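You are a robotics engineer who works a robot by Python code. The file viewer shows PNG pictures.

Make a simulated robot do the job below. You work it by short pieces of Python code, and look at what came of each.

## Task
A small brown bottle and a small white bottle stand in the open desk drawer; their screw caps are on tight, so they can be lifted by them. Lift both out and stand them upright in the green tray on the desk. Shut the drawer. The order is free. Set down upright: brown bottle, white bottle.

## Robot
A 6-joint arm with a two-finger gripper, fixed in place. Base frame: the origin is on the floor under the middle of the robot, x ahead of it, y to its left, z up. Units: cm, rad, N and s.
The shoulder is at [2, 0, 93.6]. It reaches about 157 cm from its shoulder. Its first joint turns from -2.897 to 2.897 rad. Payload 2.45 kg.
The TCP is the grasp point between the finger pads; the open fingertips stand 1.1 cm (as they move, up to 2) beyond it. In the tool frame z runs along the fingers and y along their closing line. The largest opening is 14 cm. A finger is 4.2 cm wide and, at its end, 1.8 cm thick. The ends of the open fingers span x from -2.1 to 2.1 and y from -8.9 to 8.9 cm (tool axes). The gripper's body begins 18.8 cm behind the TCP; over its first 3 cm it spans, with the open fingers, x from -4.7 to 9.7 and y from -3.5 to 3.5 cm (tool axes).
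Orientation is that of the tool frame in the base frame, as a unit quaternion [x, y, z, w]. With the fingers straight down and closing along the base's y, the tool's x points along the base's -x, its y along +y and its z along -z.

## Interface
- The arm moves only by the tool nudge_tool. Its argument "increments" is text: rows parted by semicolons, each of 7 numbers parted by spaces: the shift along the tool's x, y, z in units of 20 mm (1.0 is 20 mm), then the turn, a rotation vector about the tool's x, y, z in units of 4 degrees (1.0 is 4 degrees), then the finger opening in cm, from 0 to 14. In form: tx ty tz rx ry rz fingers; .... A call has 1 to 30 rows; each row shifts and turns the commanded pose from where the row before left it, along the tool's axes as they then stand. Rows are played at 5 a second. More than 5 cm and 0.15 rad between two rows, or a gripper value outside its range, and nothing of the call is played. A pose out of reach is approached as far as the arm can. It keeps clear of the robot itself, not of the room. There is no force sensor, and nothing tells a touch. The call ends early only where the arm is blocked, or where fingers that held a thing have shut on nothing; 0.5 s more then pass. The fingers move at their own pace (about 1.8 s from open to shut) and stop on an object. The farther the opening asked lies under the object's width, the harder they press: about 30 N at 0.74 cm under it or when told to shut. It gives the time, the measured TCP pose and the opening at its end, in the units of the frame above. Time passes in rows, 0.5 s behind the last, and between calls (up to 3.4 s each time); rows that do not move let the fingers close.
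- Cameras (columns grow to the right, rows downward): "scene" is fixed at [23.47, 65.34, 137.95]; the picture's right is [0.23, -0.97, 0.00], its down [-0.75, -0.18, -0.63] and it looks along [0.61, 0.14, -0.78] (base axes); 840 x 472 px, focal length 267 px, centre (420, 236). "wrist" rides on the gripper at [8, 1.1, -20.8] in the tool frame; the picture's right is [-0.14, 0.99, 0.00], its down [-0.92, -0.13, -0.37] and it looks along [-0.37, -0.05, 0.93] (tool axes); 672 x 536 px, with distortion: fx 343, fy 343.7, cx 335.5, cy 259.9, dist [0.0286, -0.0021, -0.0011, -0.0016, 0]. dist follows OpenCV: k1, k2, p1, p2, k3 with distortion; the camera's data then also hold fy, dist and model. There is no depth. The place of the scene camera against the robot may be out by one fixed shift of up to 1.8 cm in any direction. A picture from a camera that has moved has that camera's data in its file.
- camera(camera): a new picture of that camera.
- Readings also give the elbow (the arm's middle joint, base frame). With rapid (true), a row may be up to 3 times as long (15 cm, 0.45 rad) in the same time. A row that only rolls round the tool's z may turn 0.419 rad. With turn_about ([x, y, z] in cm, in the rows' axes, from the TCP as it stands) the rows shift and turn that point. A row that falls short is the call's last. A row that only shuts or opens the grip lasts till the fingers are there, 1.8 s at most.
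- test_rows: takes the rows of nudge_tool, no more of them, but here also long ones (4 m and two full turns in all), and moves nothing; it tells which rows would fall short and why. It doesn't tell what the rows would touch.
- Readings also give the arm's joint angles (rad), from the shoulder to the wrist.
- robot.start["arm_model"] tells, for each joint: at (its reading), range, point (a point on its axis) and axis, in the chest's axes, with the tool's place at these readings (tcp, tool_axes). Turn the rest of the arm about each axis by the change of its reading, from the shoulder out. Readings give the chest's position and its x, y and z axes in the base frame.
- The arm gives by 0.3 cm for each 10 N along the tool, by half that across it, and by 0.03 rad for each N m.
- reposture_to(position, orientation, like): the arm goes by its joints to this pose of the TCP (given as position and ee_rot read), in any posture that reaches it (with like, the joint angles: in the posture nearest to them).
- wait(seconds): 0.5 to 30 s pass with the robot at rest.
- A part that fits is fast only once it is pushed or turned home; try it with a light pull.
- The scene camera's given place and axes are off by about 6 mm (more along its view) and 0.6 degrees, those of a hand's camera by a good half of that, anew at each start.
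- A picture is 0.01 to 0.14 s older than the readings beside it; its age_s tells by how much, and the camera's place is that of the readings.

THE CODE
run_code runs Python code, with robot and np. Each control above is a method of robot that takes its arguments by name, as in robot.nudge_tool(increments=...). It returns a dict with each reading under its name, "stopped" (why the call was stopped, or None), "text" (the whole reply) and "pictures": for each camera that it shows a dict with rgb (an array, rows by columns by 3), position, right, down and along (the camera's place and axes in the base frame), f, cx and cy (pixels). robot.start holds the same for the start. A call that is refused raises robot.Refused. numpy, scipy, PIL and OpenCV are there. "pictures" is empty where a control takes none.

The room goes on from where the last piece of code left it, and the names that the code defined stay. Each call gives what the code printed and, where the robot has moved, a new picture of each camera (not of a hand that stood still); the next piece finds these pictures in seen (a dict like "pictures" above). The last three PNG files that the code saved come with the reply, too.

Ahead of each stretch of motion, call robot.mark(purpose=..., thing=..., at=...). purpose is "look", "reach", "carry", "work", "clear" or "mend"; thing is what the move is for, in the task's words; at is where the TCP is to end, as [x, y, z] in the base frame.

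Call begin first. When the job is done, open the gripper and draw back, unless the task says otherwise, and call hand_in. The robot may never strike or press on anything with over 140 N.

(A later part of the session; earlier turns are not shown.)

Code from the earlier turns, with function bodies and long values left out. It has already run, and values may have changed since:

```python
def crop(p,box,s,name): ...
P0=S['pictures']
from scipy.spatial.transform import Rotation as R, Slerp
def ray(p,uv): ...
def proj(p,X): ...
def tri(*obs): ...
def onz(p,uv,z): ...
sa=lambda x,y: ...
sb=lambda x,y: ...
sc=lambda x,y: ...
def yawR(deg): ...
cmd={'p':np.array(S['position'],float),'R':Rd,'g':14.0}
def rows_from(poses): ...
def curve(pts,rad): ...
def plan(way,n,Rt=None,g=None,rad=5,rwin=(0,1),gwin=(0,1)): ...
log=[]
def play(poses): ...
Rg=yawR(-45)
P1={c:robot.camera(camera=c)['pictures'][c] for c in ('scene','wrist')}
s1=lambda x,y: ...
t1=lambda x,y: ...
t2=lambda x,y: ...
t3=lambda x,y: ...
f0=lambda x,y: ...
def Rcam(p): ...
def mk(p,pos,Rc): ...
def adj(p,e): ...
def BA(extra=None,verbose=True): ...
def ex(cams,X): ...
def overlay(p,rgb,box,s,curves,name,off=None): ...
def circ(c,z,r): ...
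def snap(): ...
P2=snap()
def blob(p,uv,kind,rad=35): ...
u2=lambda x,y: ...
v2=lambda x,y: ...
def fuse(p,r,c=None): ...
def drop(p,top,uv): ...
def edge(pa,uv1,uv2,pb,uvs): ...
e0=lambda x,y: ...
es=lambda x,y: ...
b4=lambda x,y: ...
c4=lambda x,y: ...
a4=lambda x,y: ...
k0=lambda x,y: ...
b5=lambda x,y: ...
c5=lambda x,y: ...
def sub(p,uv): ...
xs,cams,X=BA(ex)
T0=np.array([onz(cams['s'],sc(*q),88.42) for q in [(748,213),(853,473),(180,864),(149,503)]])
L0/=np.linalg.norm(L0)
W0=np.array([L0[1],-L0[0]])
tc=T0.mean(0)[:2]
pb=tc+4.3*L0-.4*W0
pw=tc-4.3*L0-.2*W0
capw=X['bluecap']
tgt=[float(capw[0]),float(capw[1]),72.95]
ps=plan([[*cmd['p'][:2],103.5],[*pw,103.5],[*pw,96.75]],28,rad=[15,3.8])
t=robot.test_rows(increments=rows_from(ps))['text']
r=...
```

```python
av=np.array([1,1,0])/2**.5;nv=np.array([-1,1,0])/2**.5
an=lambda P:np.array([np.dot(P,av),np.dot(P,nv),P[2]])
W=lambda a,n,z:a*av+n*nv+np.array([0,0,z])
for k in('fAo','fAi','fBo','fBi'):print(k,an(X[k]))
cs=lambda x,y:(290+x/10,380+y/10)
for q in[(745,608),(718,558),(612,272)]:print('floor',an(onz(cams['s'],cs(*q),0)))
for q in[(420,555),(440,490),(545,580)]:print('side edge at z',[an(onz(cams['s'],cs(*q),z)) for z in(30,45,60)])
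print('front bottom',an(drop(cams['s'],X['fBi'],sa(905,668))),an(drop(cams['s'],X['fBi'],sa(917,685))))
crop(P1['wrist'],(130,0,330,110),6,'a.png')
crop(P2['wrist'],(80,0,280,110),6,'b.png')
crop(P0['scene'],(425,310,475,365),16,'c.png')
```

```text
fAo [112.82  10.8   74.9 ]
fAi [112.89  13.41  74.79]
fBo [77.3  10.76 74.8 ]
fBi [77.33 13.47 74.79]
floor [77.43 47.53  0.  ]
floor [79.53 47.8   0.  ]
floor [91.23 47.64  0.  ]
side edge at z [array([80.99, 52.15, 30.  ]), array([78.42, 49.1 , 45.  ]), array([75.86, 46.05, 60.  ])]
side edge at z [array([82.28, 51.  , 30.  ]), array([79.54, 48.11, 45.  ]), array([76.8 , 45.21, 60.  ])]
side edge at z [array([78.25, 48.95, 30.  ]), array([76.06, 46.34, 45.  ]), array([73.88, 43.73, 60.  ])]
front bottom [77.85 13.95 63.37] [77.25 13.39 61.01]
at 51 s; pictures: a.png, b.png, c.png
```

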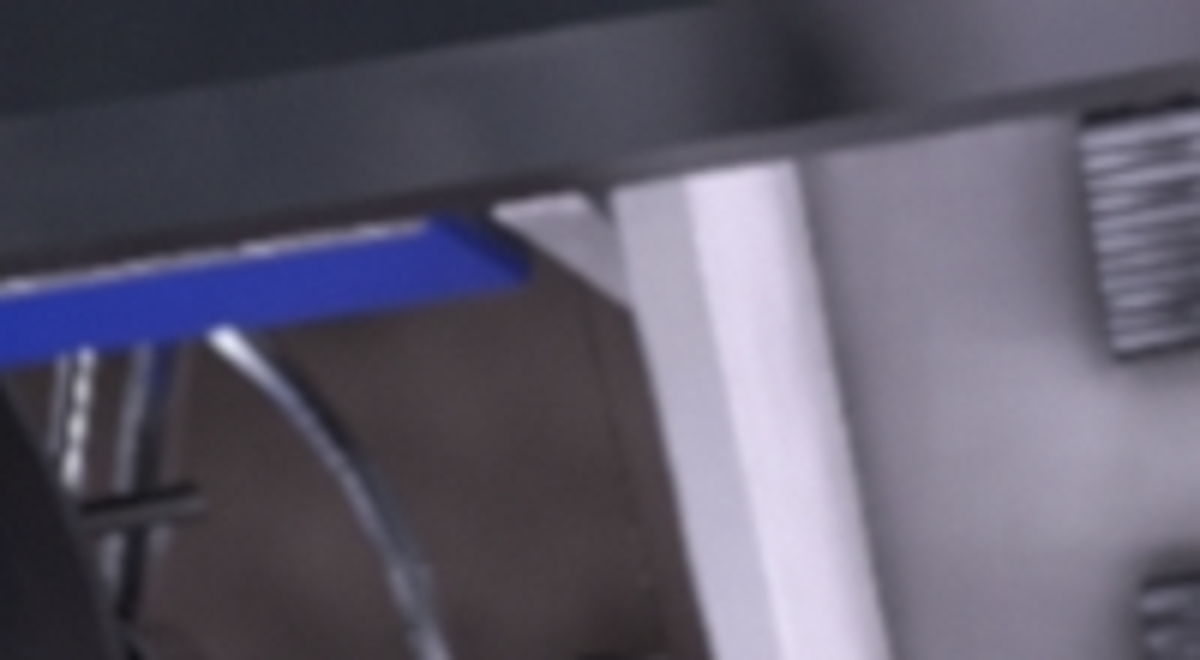

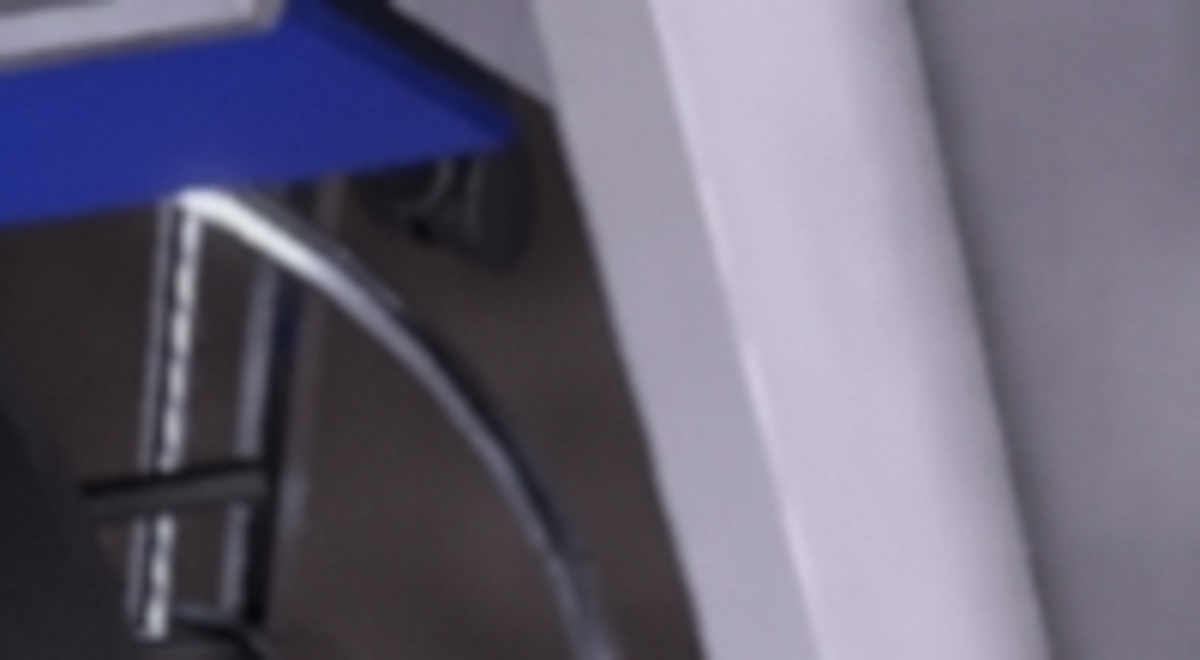

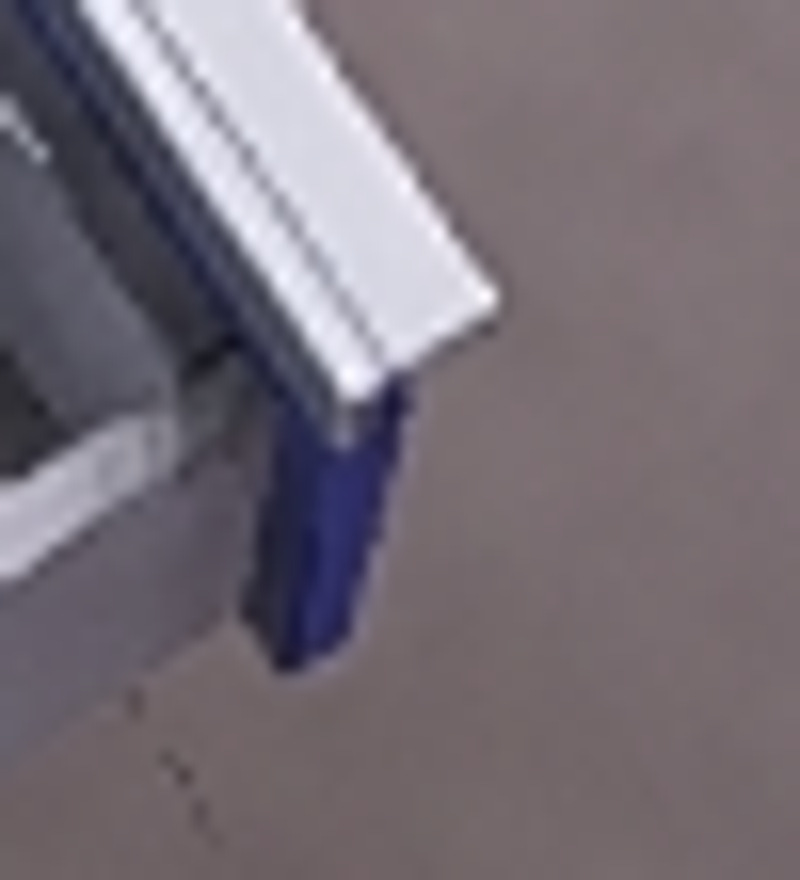

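```python
q=tri((cams['w1'],(130+522/6-.5,283/6-.5)),(cams['w2'],(80+503/6-.5,147/6-.5)),(cams['s'],cs(445,562)));print('neighbour front corner',an(q[0]),q[1])
print('own front bottom outer',an(onz(cams['s'],(425+352/16,310+638/16),61.0)),an(onz(cams['s'],(425+290/16,310+674/16),61.0)))
Rpush=Rg*R.from_euler('y',55,degrees=True);print([an(v) for v in Rpush.as_matrix().T])
keep=dict(cmd);cmd['g']=5.2
pre=W(95,4.5,66.3)
ps1=plan([[*pw,105],W(95,3,86),pre],26,Rpush,0.0,rad=[3.5,10],rwin=(.15,.85),gwin=(.3,.8))
cmd.update(keep)
print(robot.test_rows(increments=rows_from(ps1))['text'])
d=Rpush.inv().apply(nv*10)/2
print(robot.test_rows(increments=rows_from(ps1)+('; %.4f %.4f %.4f 0 0 0 0'%tuple(d))*4)['text'])
```

```text
neighbour front corner [74.77 44.75 63.81] [0.04 0.09 0.1 ]
own front bottom outer [77.18 12.22 61.  ] [77.26 13.47 61.  ]
[array([0.  , 0.57, 0.82]), array([ 1., -0.,  0.]), array([-0.  ,  0.82, -0.57])]
every row is in reach
every row is in reach
at 51 s; pictures: scene, wrist
```

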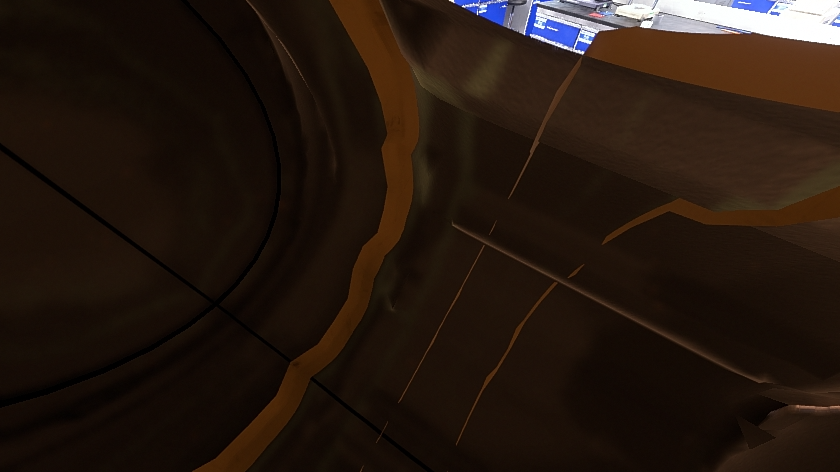

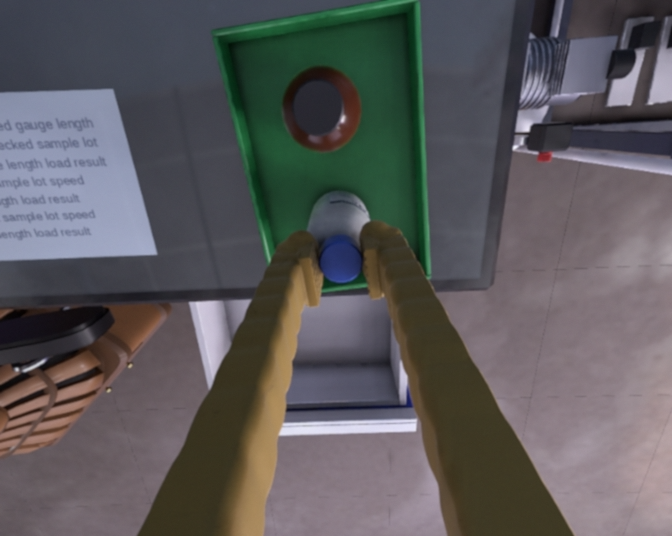

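```python
robot.mark(purpose='clear',thing='white bottle',at=cmd['p'].tolist())
r=play([(cmd['p'],cmd['R'],5.2)])
assert r['grip_width']>4.6
P15=snap()
pre=W(95,5,67)
ps1=plan([[*pw,105],W(95,2.5,86),pre],28,Rpush,0.0,rad=[3.5,10],rwin=(.15,.85),gwin=(.3,.8))
t=robot.test_rows(increments=rows_from(ps1))['text'];print(t)
if 'every row' in t:
    robot.mark(purpose='reach',thing='drawer',at=pre.tolist())
    r=play(ps1);P16=snap()
    crop(P16['scene'],(100,220,340,420),5,'a.png')
    crop(P16['scene'],(350,200,550,380),5,'b.png')
```

```text
time: 51.8
position: [36.08, 107.91, 96.94]
ee_rot: [0.339, 0.941, -0.002, 0.0]
grip_width: 5.21
joint angles: [-1.265, 0.909, 0.0, 0.819, 0.0, 1.417, 1.955]
elbow: [19.86, 55.3, 132.88]
joints allow a turn about the tool's z of: [1.047, -4.887]
chest position: [-0.03, -0.02, 93.64]
chest axes: [[1.0, -0.0002, -0.0001], [0.0002, 1.0, -0.0002], [0.0001, 0.0002, 1.0]]
stopped None cmd [ 35.94 107.99  96.75] err [ 0.14 -0.08  0.19] rot err deg [-0.22  0.08 -0.06]
every row is in reach
time: 57.7
position: [63.7, 70.46, 67.14]
ee_rot: [0.338, 0.82, 0.175, -0.427]
grip_width: 0.0
joint angles: [-0.576, 0.983, 0.0, 1.564, 1.044, 1.182, 0.634]
elbow: [53.14, 33.14, 128.01]
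joints allow a turn about the tool's z of: [2.269, -3.491]
chest position: [-0.02, -0.03, 93.64]
chest axes: [[1.0, -0.0002, -0.0001], [0.0002, 1.0, -0.0001], [0.0001, 0.0001, 1.0]]
stopped None cmd [63.64 70.71 67.  ] err [ 0.06 -0.25  0.14] rot err deg [-0.08  0.05  0.25]
at 58 s; pictures: scene, wrist, a.png, b.png
```

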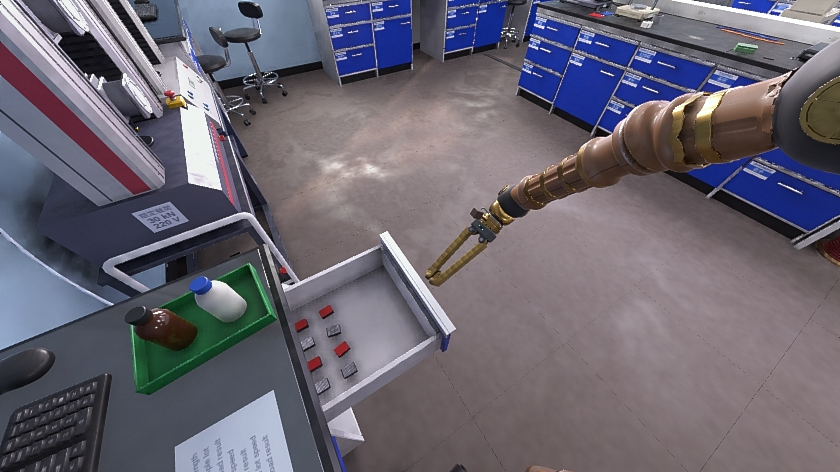

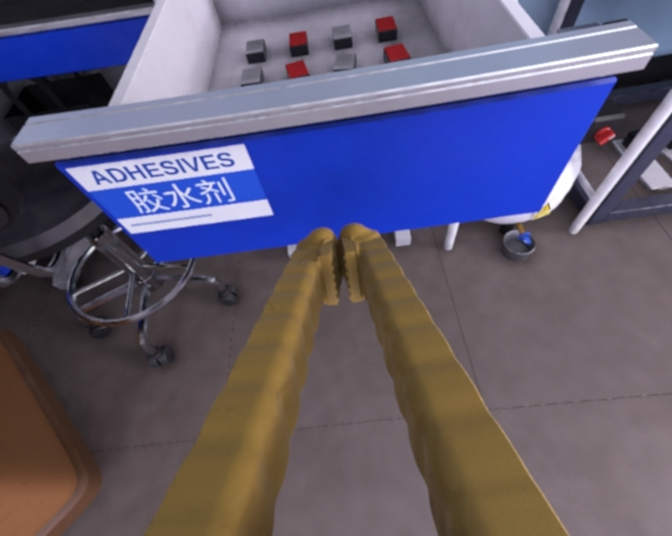

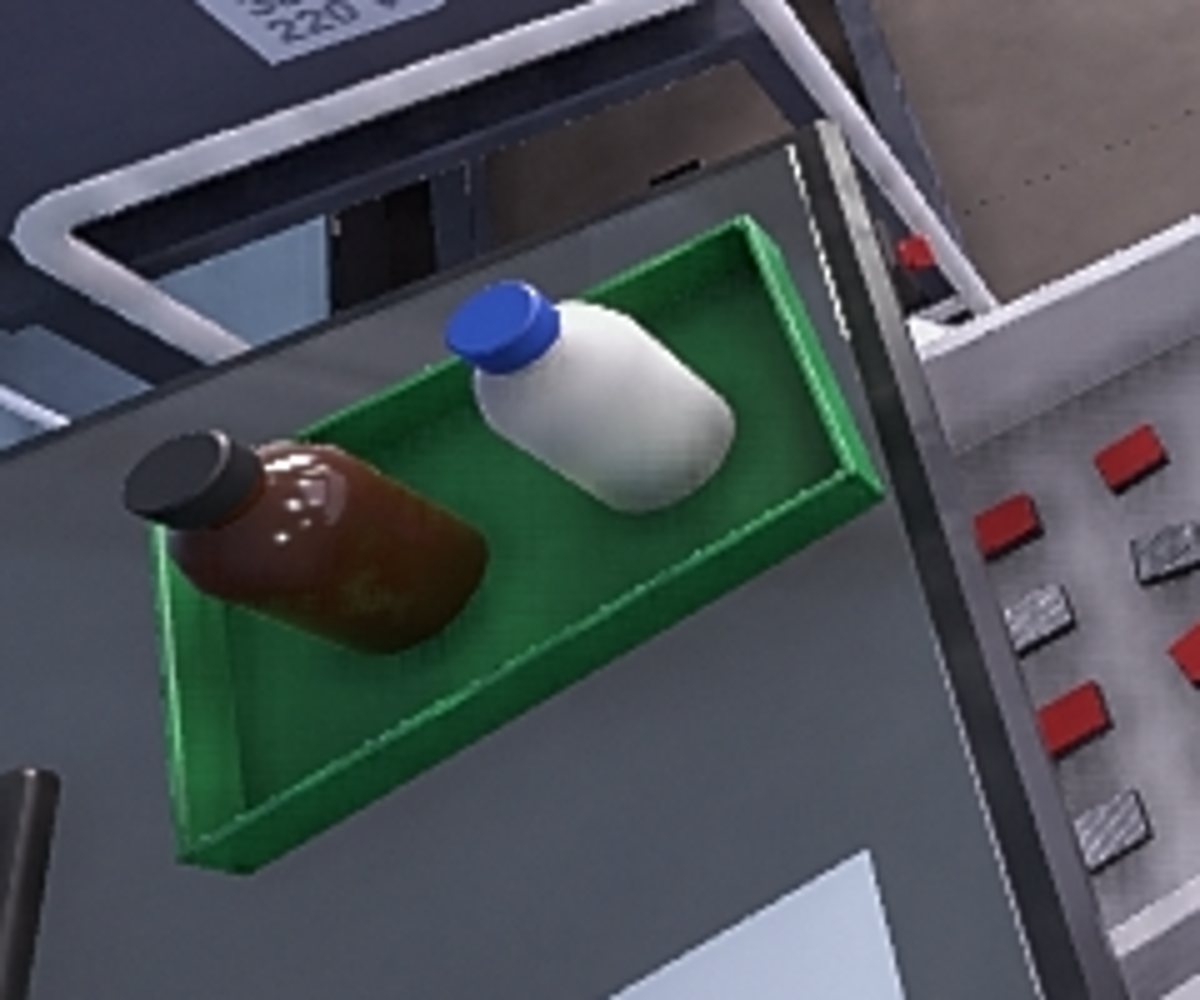

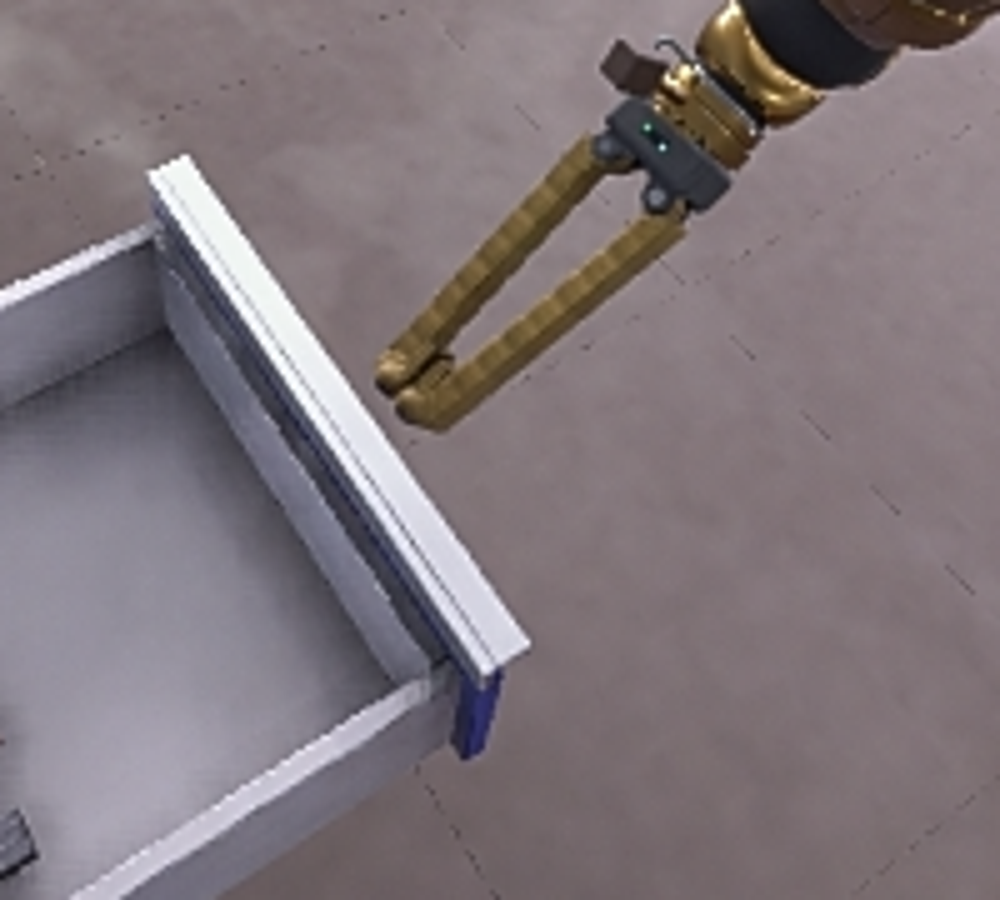

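```python
w16=adj(fuse(P16['wrist'],log[-1]),xs[6:12])
def ona(p,uv,a):
    o,d=ray(p,uv);return an(o+d*(a-o@av)/(d@av))
def onn(p,uv,n):
    o,d=ray(p,uv);return an(o+d*(n-o@nv)/(d@nv))
bl=tri((w16,(156,262)),(cams['s'],(425+352/16,310+638/16)));print('bottom left',an(bl[0]),bl[1])
print([onn(w16,q,12) for q in[(156,262),(55,162),(617,78),(540,210)]])
print('rail',[onn(w16,q,10.8) for q in[(11,147),(28,163),(658,45),(644,68)]])
assert an(bl[0])[2]<64.5
tgt=W(95,40.6,67)
robot.mark(purpose='work',thing='drawer',at=W(95,42.5,67).tolist())
r=play(plan([tgt],28));P17=snap()
print(an(r['position']))
crop(P17['scene'],(250,220,450,470),4,'a.png')
```

```text
bottom left [77.21 11.88 60.09] [0.2 0.2]
[array([76.82, 12.  , 59.76]), array([77.05, 12.  , 72.  ]), array([113.01,  12.  ,  71.87]), array([112.99,  12.  ,  59.87])]
rail [array([76.71, 10.8 , 74.2 ]), array([76.65, 10.8 , 73.02]), array([113.14,  10.8 ,  74.23]), array([113.18,  10.8 ,  73.05])]
time: 63.5
position: [38.59, 95.74, 67.11]
ee_rot: [0.337, 0.821, 0.175, -0.427]
grip_width: 0.0
joint angles: [-0.951, 0.976, 0.0, 1.585, 1.321, 0.984, 0.707]
elbow: [37.31, 49.29, 128.87]
joints allow a turn about the tool's z of: [2.269, -3.665]
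chest position: [-0.02, -0.02, 93.64]
chest axes: [[1.0, -0.0002, -0.0001], [0.0002, 1.0, -0.0002], [0.0001, 0.0002, 1.0]]
stopped None cmd [38.47 95.88 67.  ] err [ 0.12 -0.14  0.11] rot err deg [-0.06 -0.02  0.38]
[94.99 40.41 67.11]
at 64 s; pictures: scene, wrist, a.png
```

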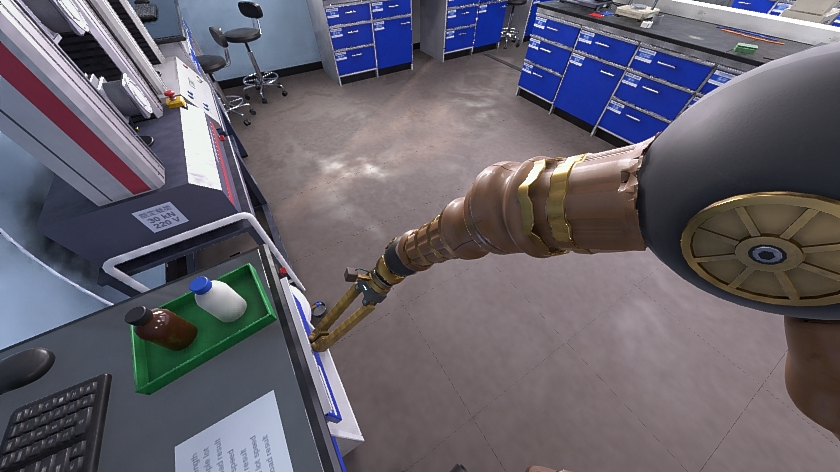

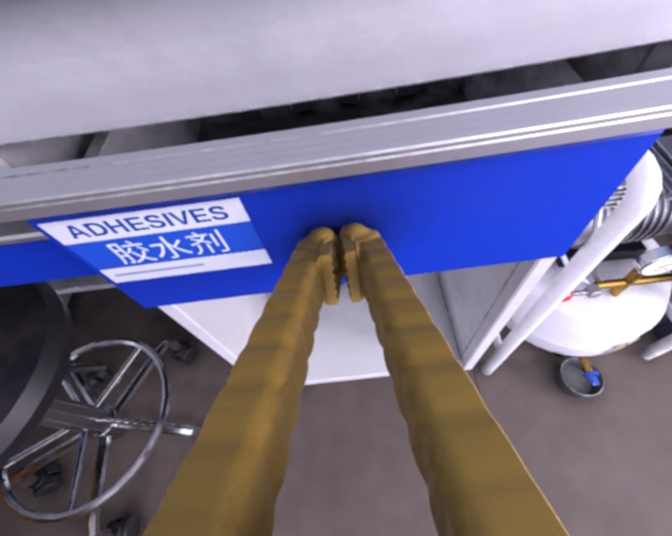

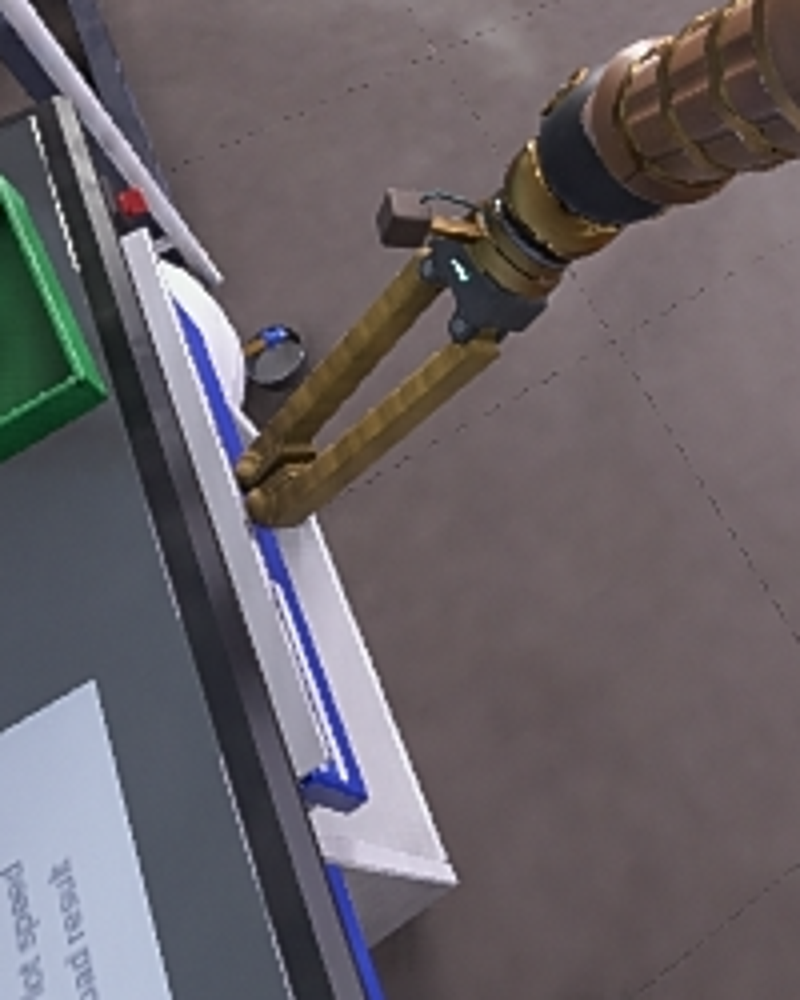

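```python
w17=adj(fuse(P17['wrist'],log[-1]),xs[6:12])
bl2=tri((w17,(146,308)),(cams['s'],(250+367/4,220+798/4)));print('bottom left',an(bl2[0]),bl2[1])
print([an(onz(w17,q,z)) for q,z in[((146,308),59.8),((27,221),72),((664,130),71.9),((560,256),59.9)]])
print('cabinet rail lower edge',[an(v) for v in edge(w17,(0,144),(672,41),cams['w0'],[e0(500,0),e0(915,490)])])
print('cabinet floor edge',[an(onz(w17,q,0)) for q in[(470,370),(305,385),(389,376)]])
print('neighbour bottom',[an(v) for v in edge(cams['w2'],(0,48),(80+503/6-.5,147/6-.5),w17,[(0,287),(100,273)])],[an(v) for v in edge(cams['w2'],(0,48),(80+503/6-.5,147/6-.5),w16,[(0,83),(126,64)])])
crop(P17['wrist'],(0,100,260,380),4,'a.png')
```

```text
bottom left [77.46 42.7  60.13] [0.25 0.25]
[array([77.16, 42.63, 59.8 ]), array([77.49, 42.42, 72.  ]), array([112.91,  42.56,  71.9 ]), array([112.72,  42.6 ,  59.9 ])]
cabinet rail lower edge [array([104.64,  45.77,  74.73]), array([114.89,  45.67,  74.76])]
cabinet floor edge [array([119.62,  48.93,   0.  ]), array([80.04, 49.57,  0.  ]), array([100.57,  49.51,   0.  ])]
neighbour bottom [array([65.29, 45.04, 62.36]), array([74.29, 44.97, 62.63])] [array([48.85, 44.93, 62.72]), array([67.35, 44.91, 62.86])]
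at 64 s; pictures: a.png
```

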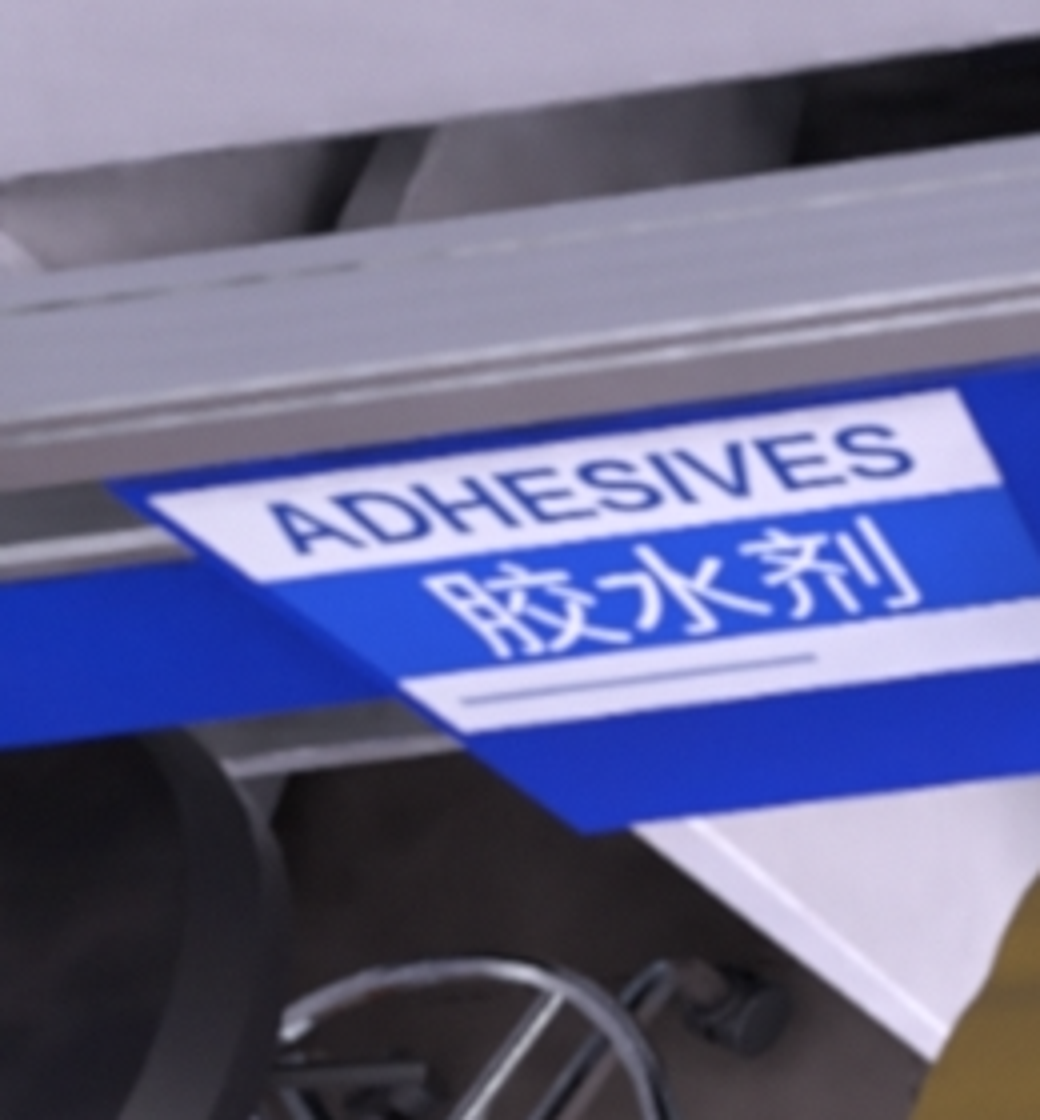

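```python
tgt=W(95,43.35,67)
robot.mark(purpose='work',thing='drawer',at=tgt.tolist())
r=play(plan([tgt],6));P18=snap()
print(an(r['position']))
w18=adj(fuse(P18['wrist'],log[-1]),xs[6:12])
crop(P18['scene'],(250,220,450,470),4,'a.png')
crop(P18['wrist'],(0,100,260,380),4,'b.png')
```

```text
time: 64.9
position: [36.96, 97.27, 67.01]
ee_rot: [0.339, 0.821, 0.176, -0.425]
grip_width: 0.0
joint angles: [-0.974, 0.979, 0.0, 1.576, 1.335, 0.97, 0.719]
elbow: [36.05, 50.25, 128.85]
joints allow a turn about the tool's z of: [2.269, -3.665]
chest position: [-0.02, -0.03, 93.64]
chest axes: [[1.0, -0.0002, -0.0001], [0.0002, 1.0, -0.0001], [0.0001, 0.0001, 1.0]]
stopped None cmd [36.52 97.83 67.  ] err [ 0.44 -0.56  0.01] rot err deg [-0.14 -0.21  0.1 ]
[94.91 42.65 67.01]
at 65 s; pictures: scene, wrist, a.png, b.png
```

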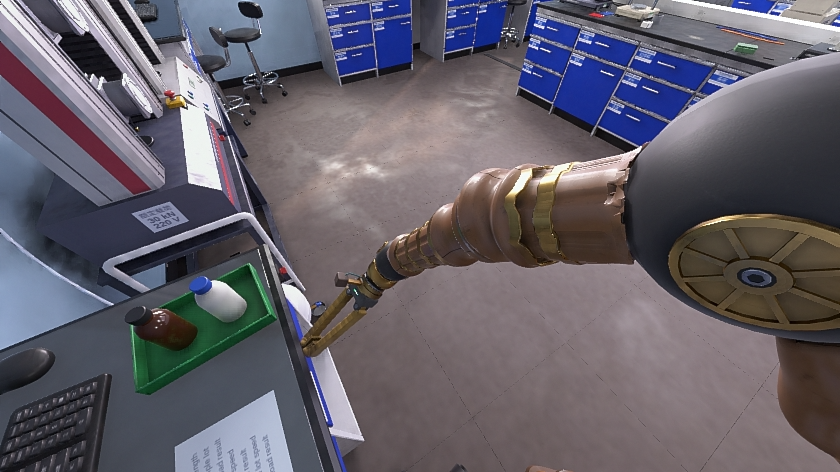

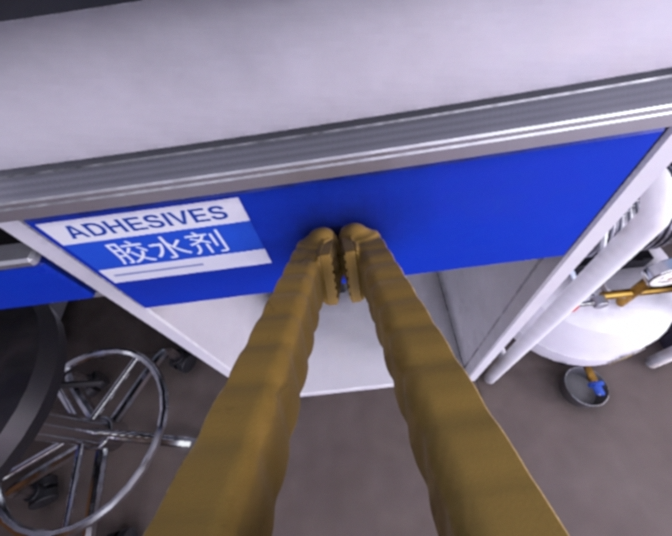

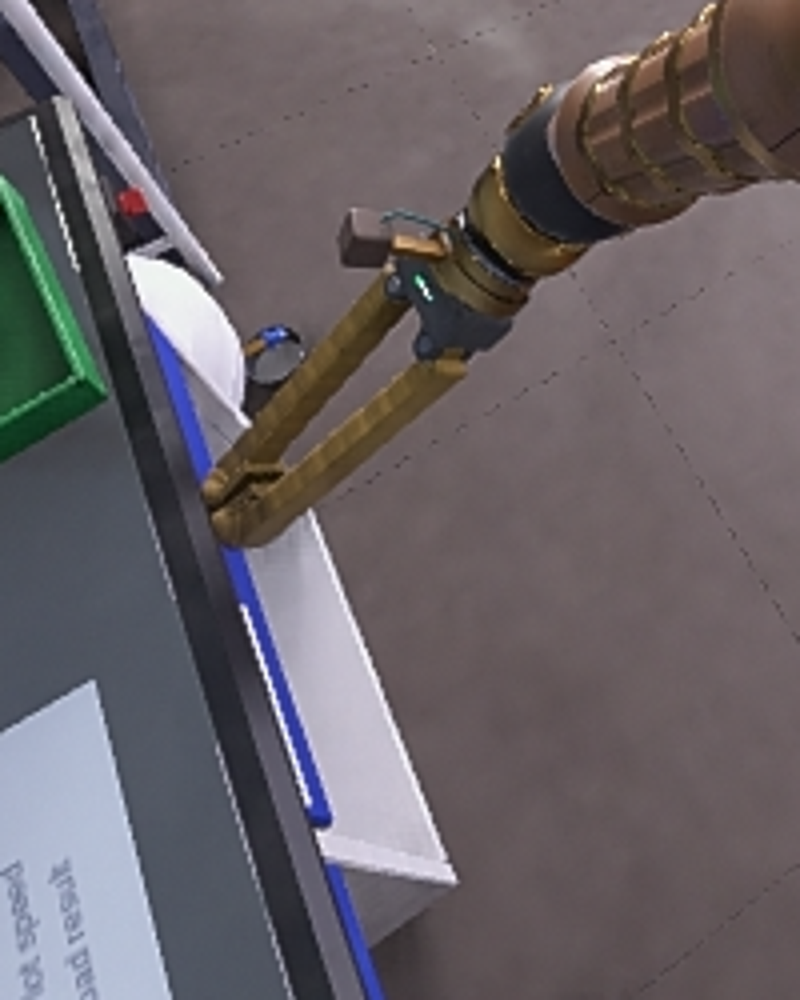

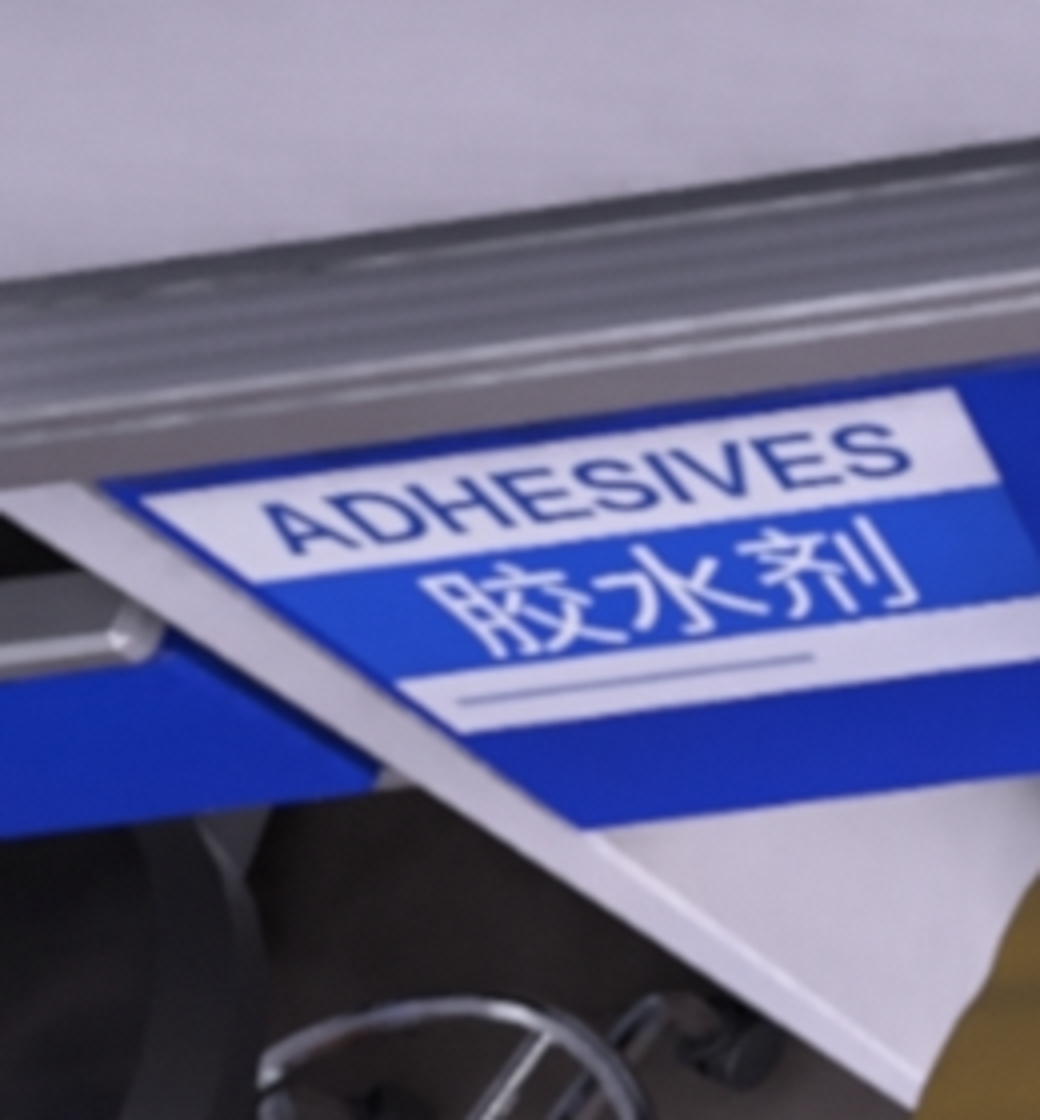

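```python
tgt=W(95,25,78)
robot.mark(purpose='clear',thing='drawer',at=tgt.tolist())
r=play(plan([W(95,37,67),tgt],14,g=14.0,rad=4,gwin=(.1,.9)));P19=snap()
crop(P19['scene'],(100,220,380,470),4,'a.png')
w19=adj(fuse(P19['wrist'],log[-1]),xs[6:12])
cvs=[circ(pb,97.2,1.4),circ(pb,86.1,2.65),circ(pw,97.4,1.4),circ(pw,86.1,2.65),list(T0)+[T0[0]]]
overlay(cams['s'],P19['scene']['rgb'],(100,240,300,410),6,cvs,'b.png')
```

```text
time: 68.2
position: [49.56, 84.64, 77.88]
ee_rot: [0.338, 0.82, 0.178, -0.425]
grip_width: 13.98
joint angles: [-0.787, 0.843, 0.0, 1.63, 1.162, 1.1, 0.764]
elbow: [41.19, 39.36, 136.75]
joints allow a turn about the tool's z of: [2.094, -3.665]
chest position: [-0.02, -0.03, 93.64]
chest axes: [[1.0, -0.0002, -0.0001], [0.0002, 1.0, -0.0001], [0.0001, 0.0001, 1.0]]
stopped None cmd [49.5  84.85 78.  ] err [ 0.06 -0.21 -0.12] rot err deg [ 0.12 -0.25  0.06]
at 68 s; pictures: scene, wrist, a.png, b.png
```

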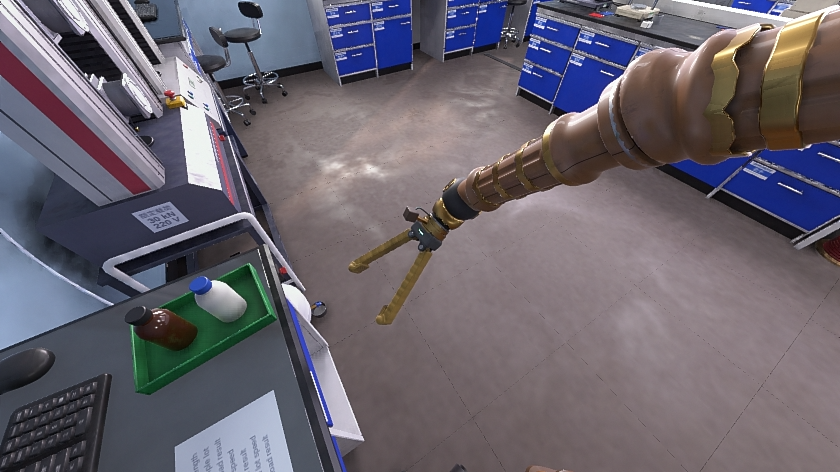

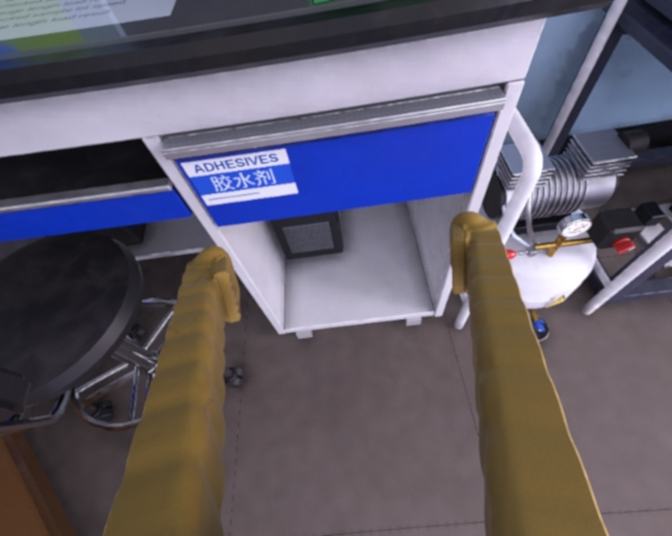

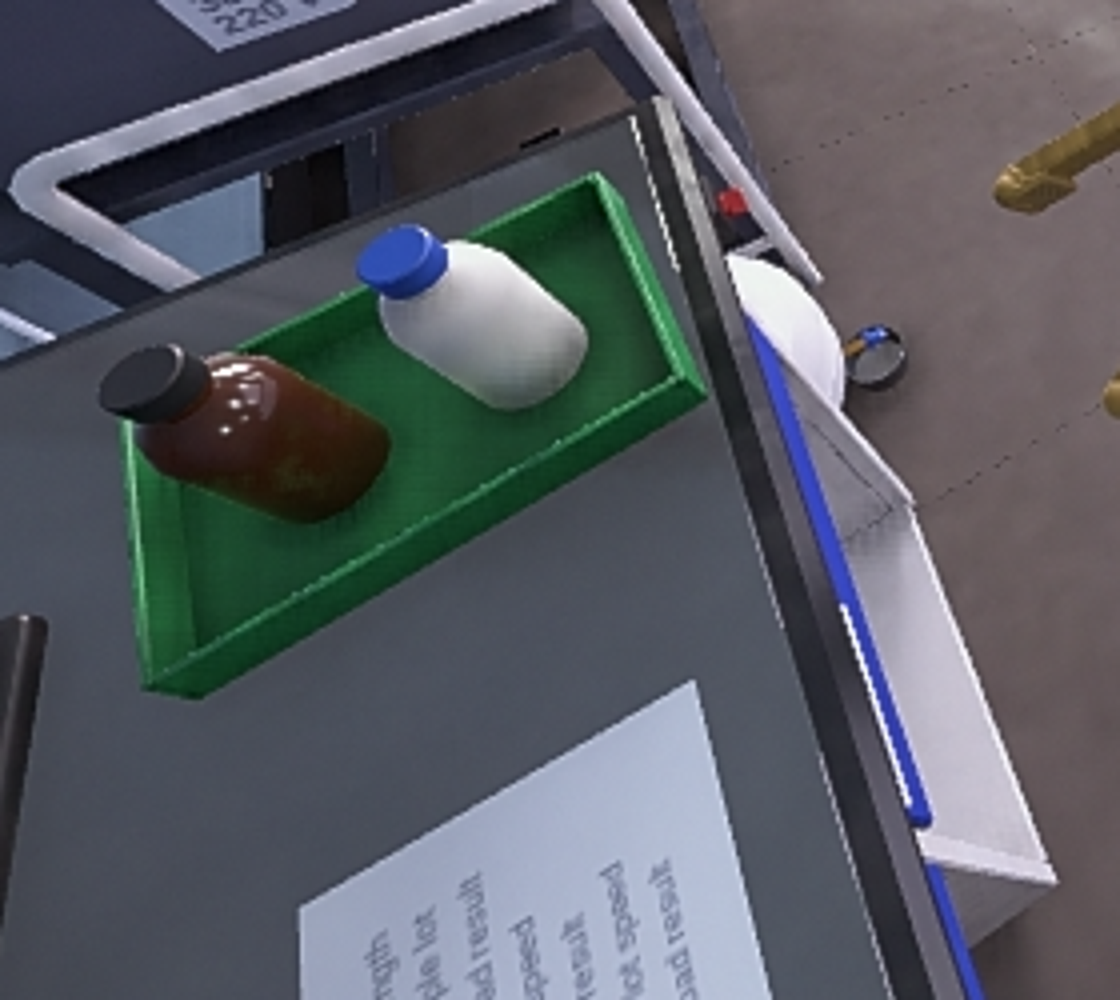

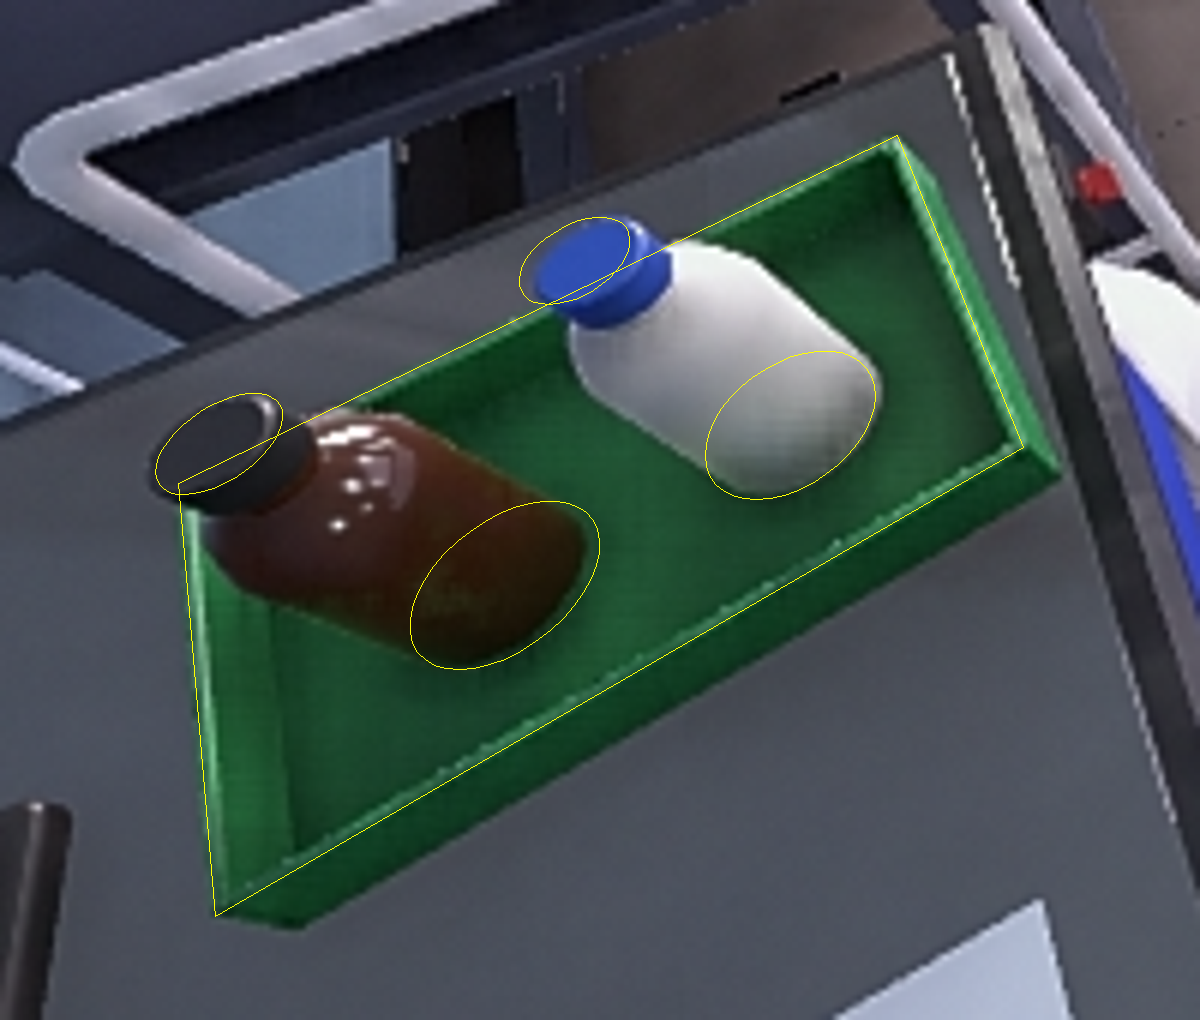

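Request:
hand_in()

```text
Handed in.
```

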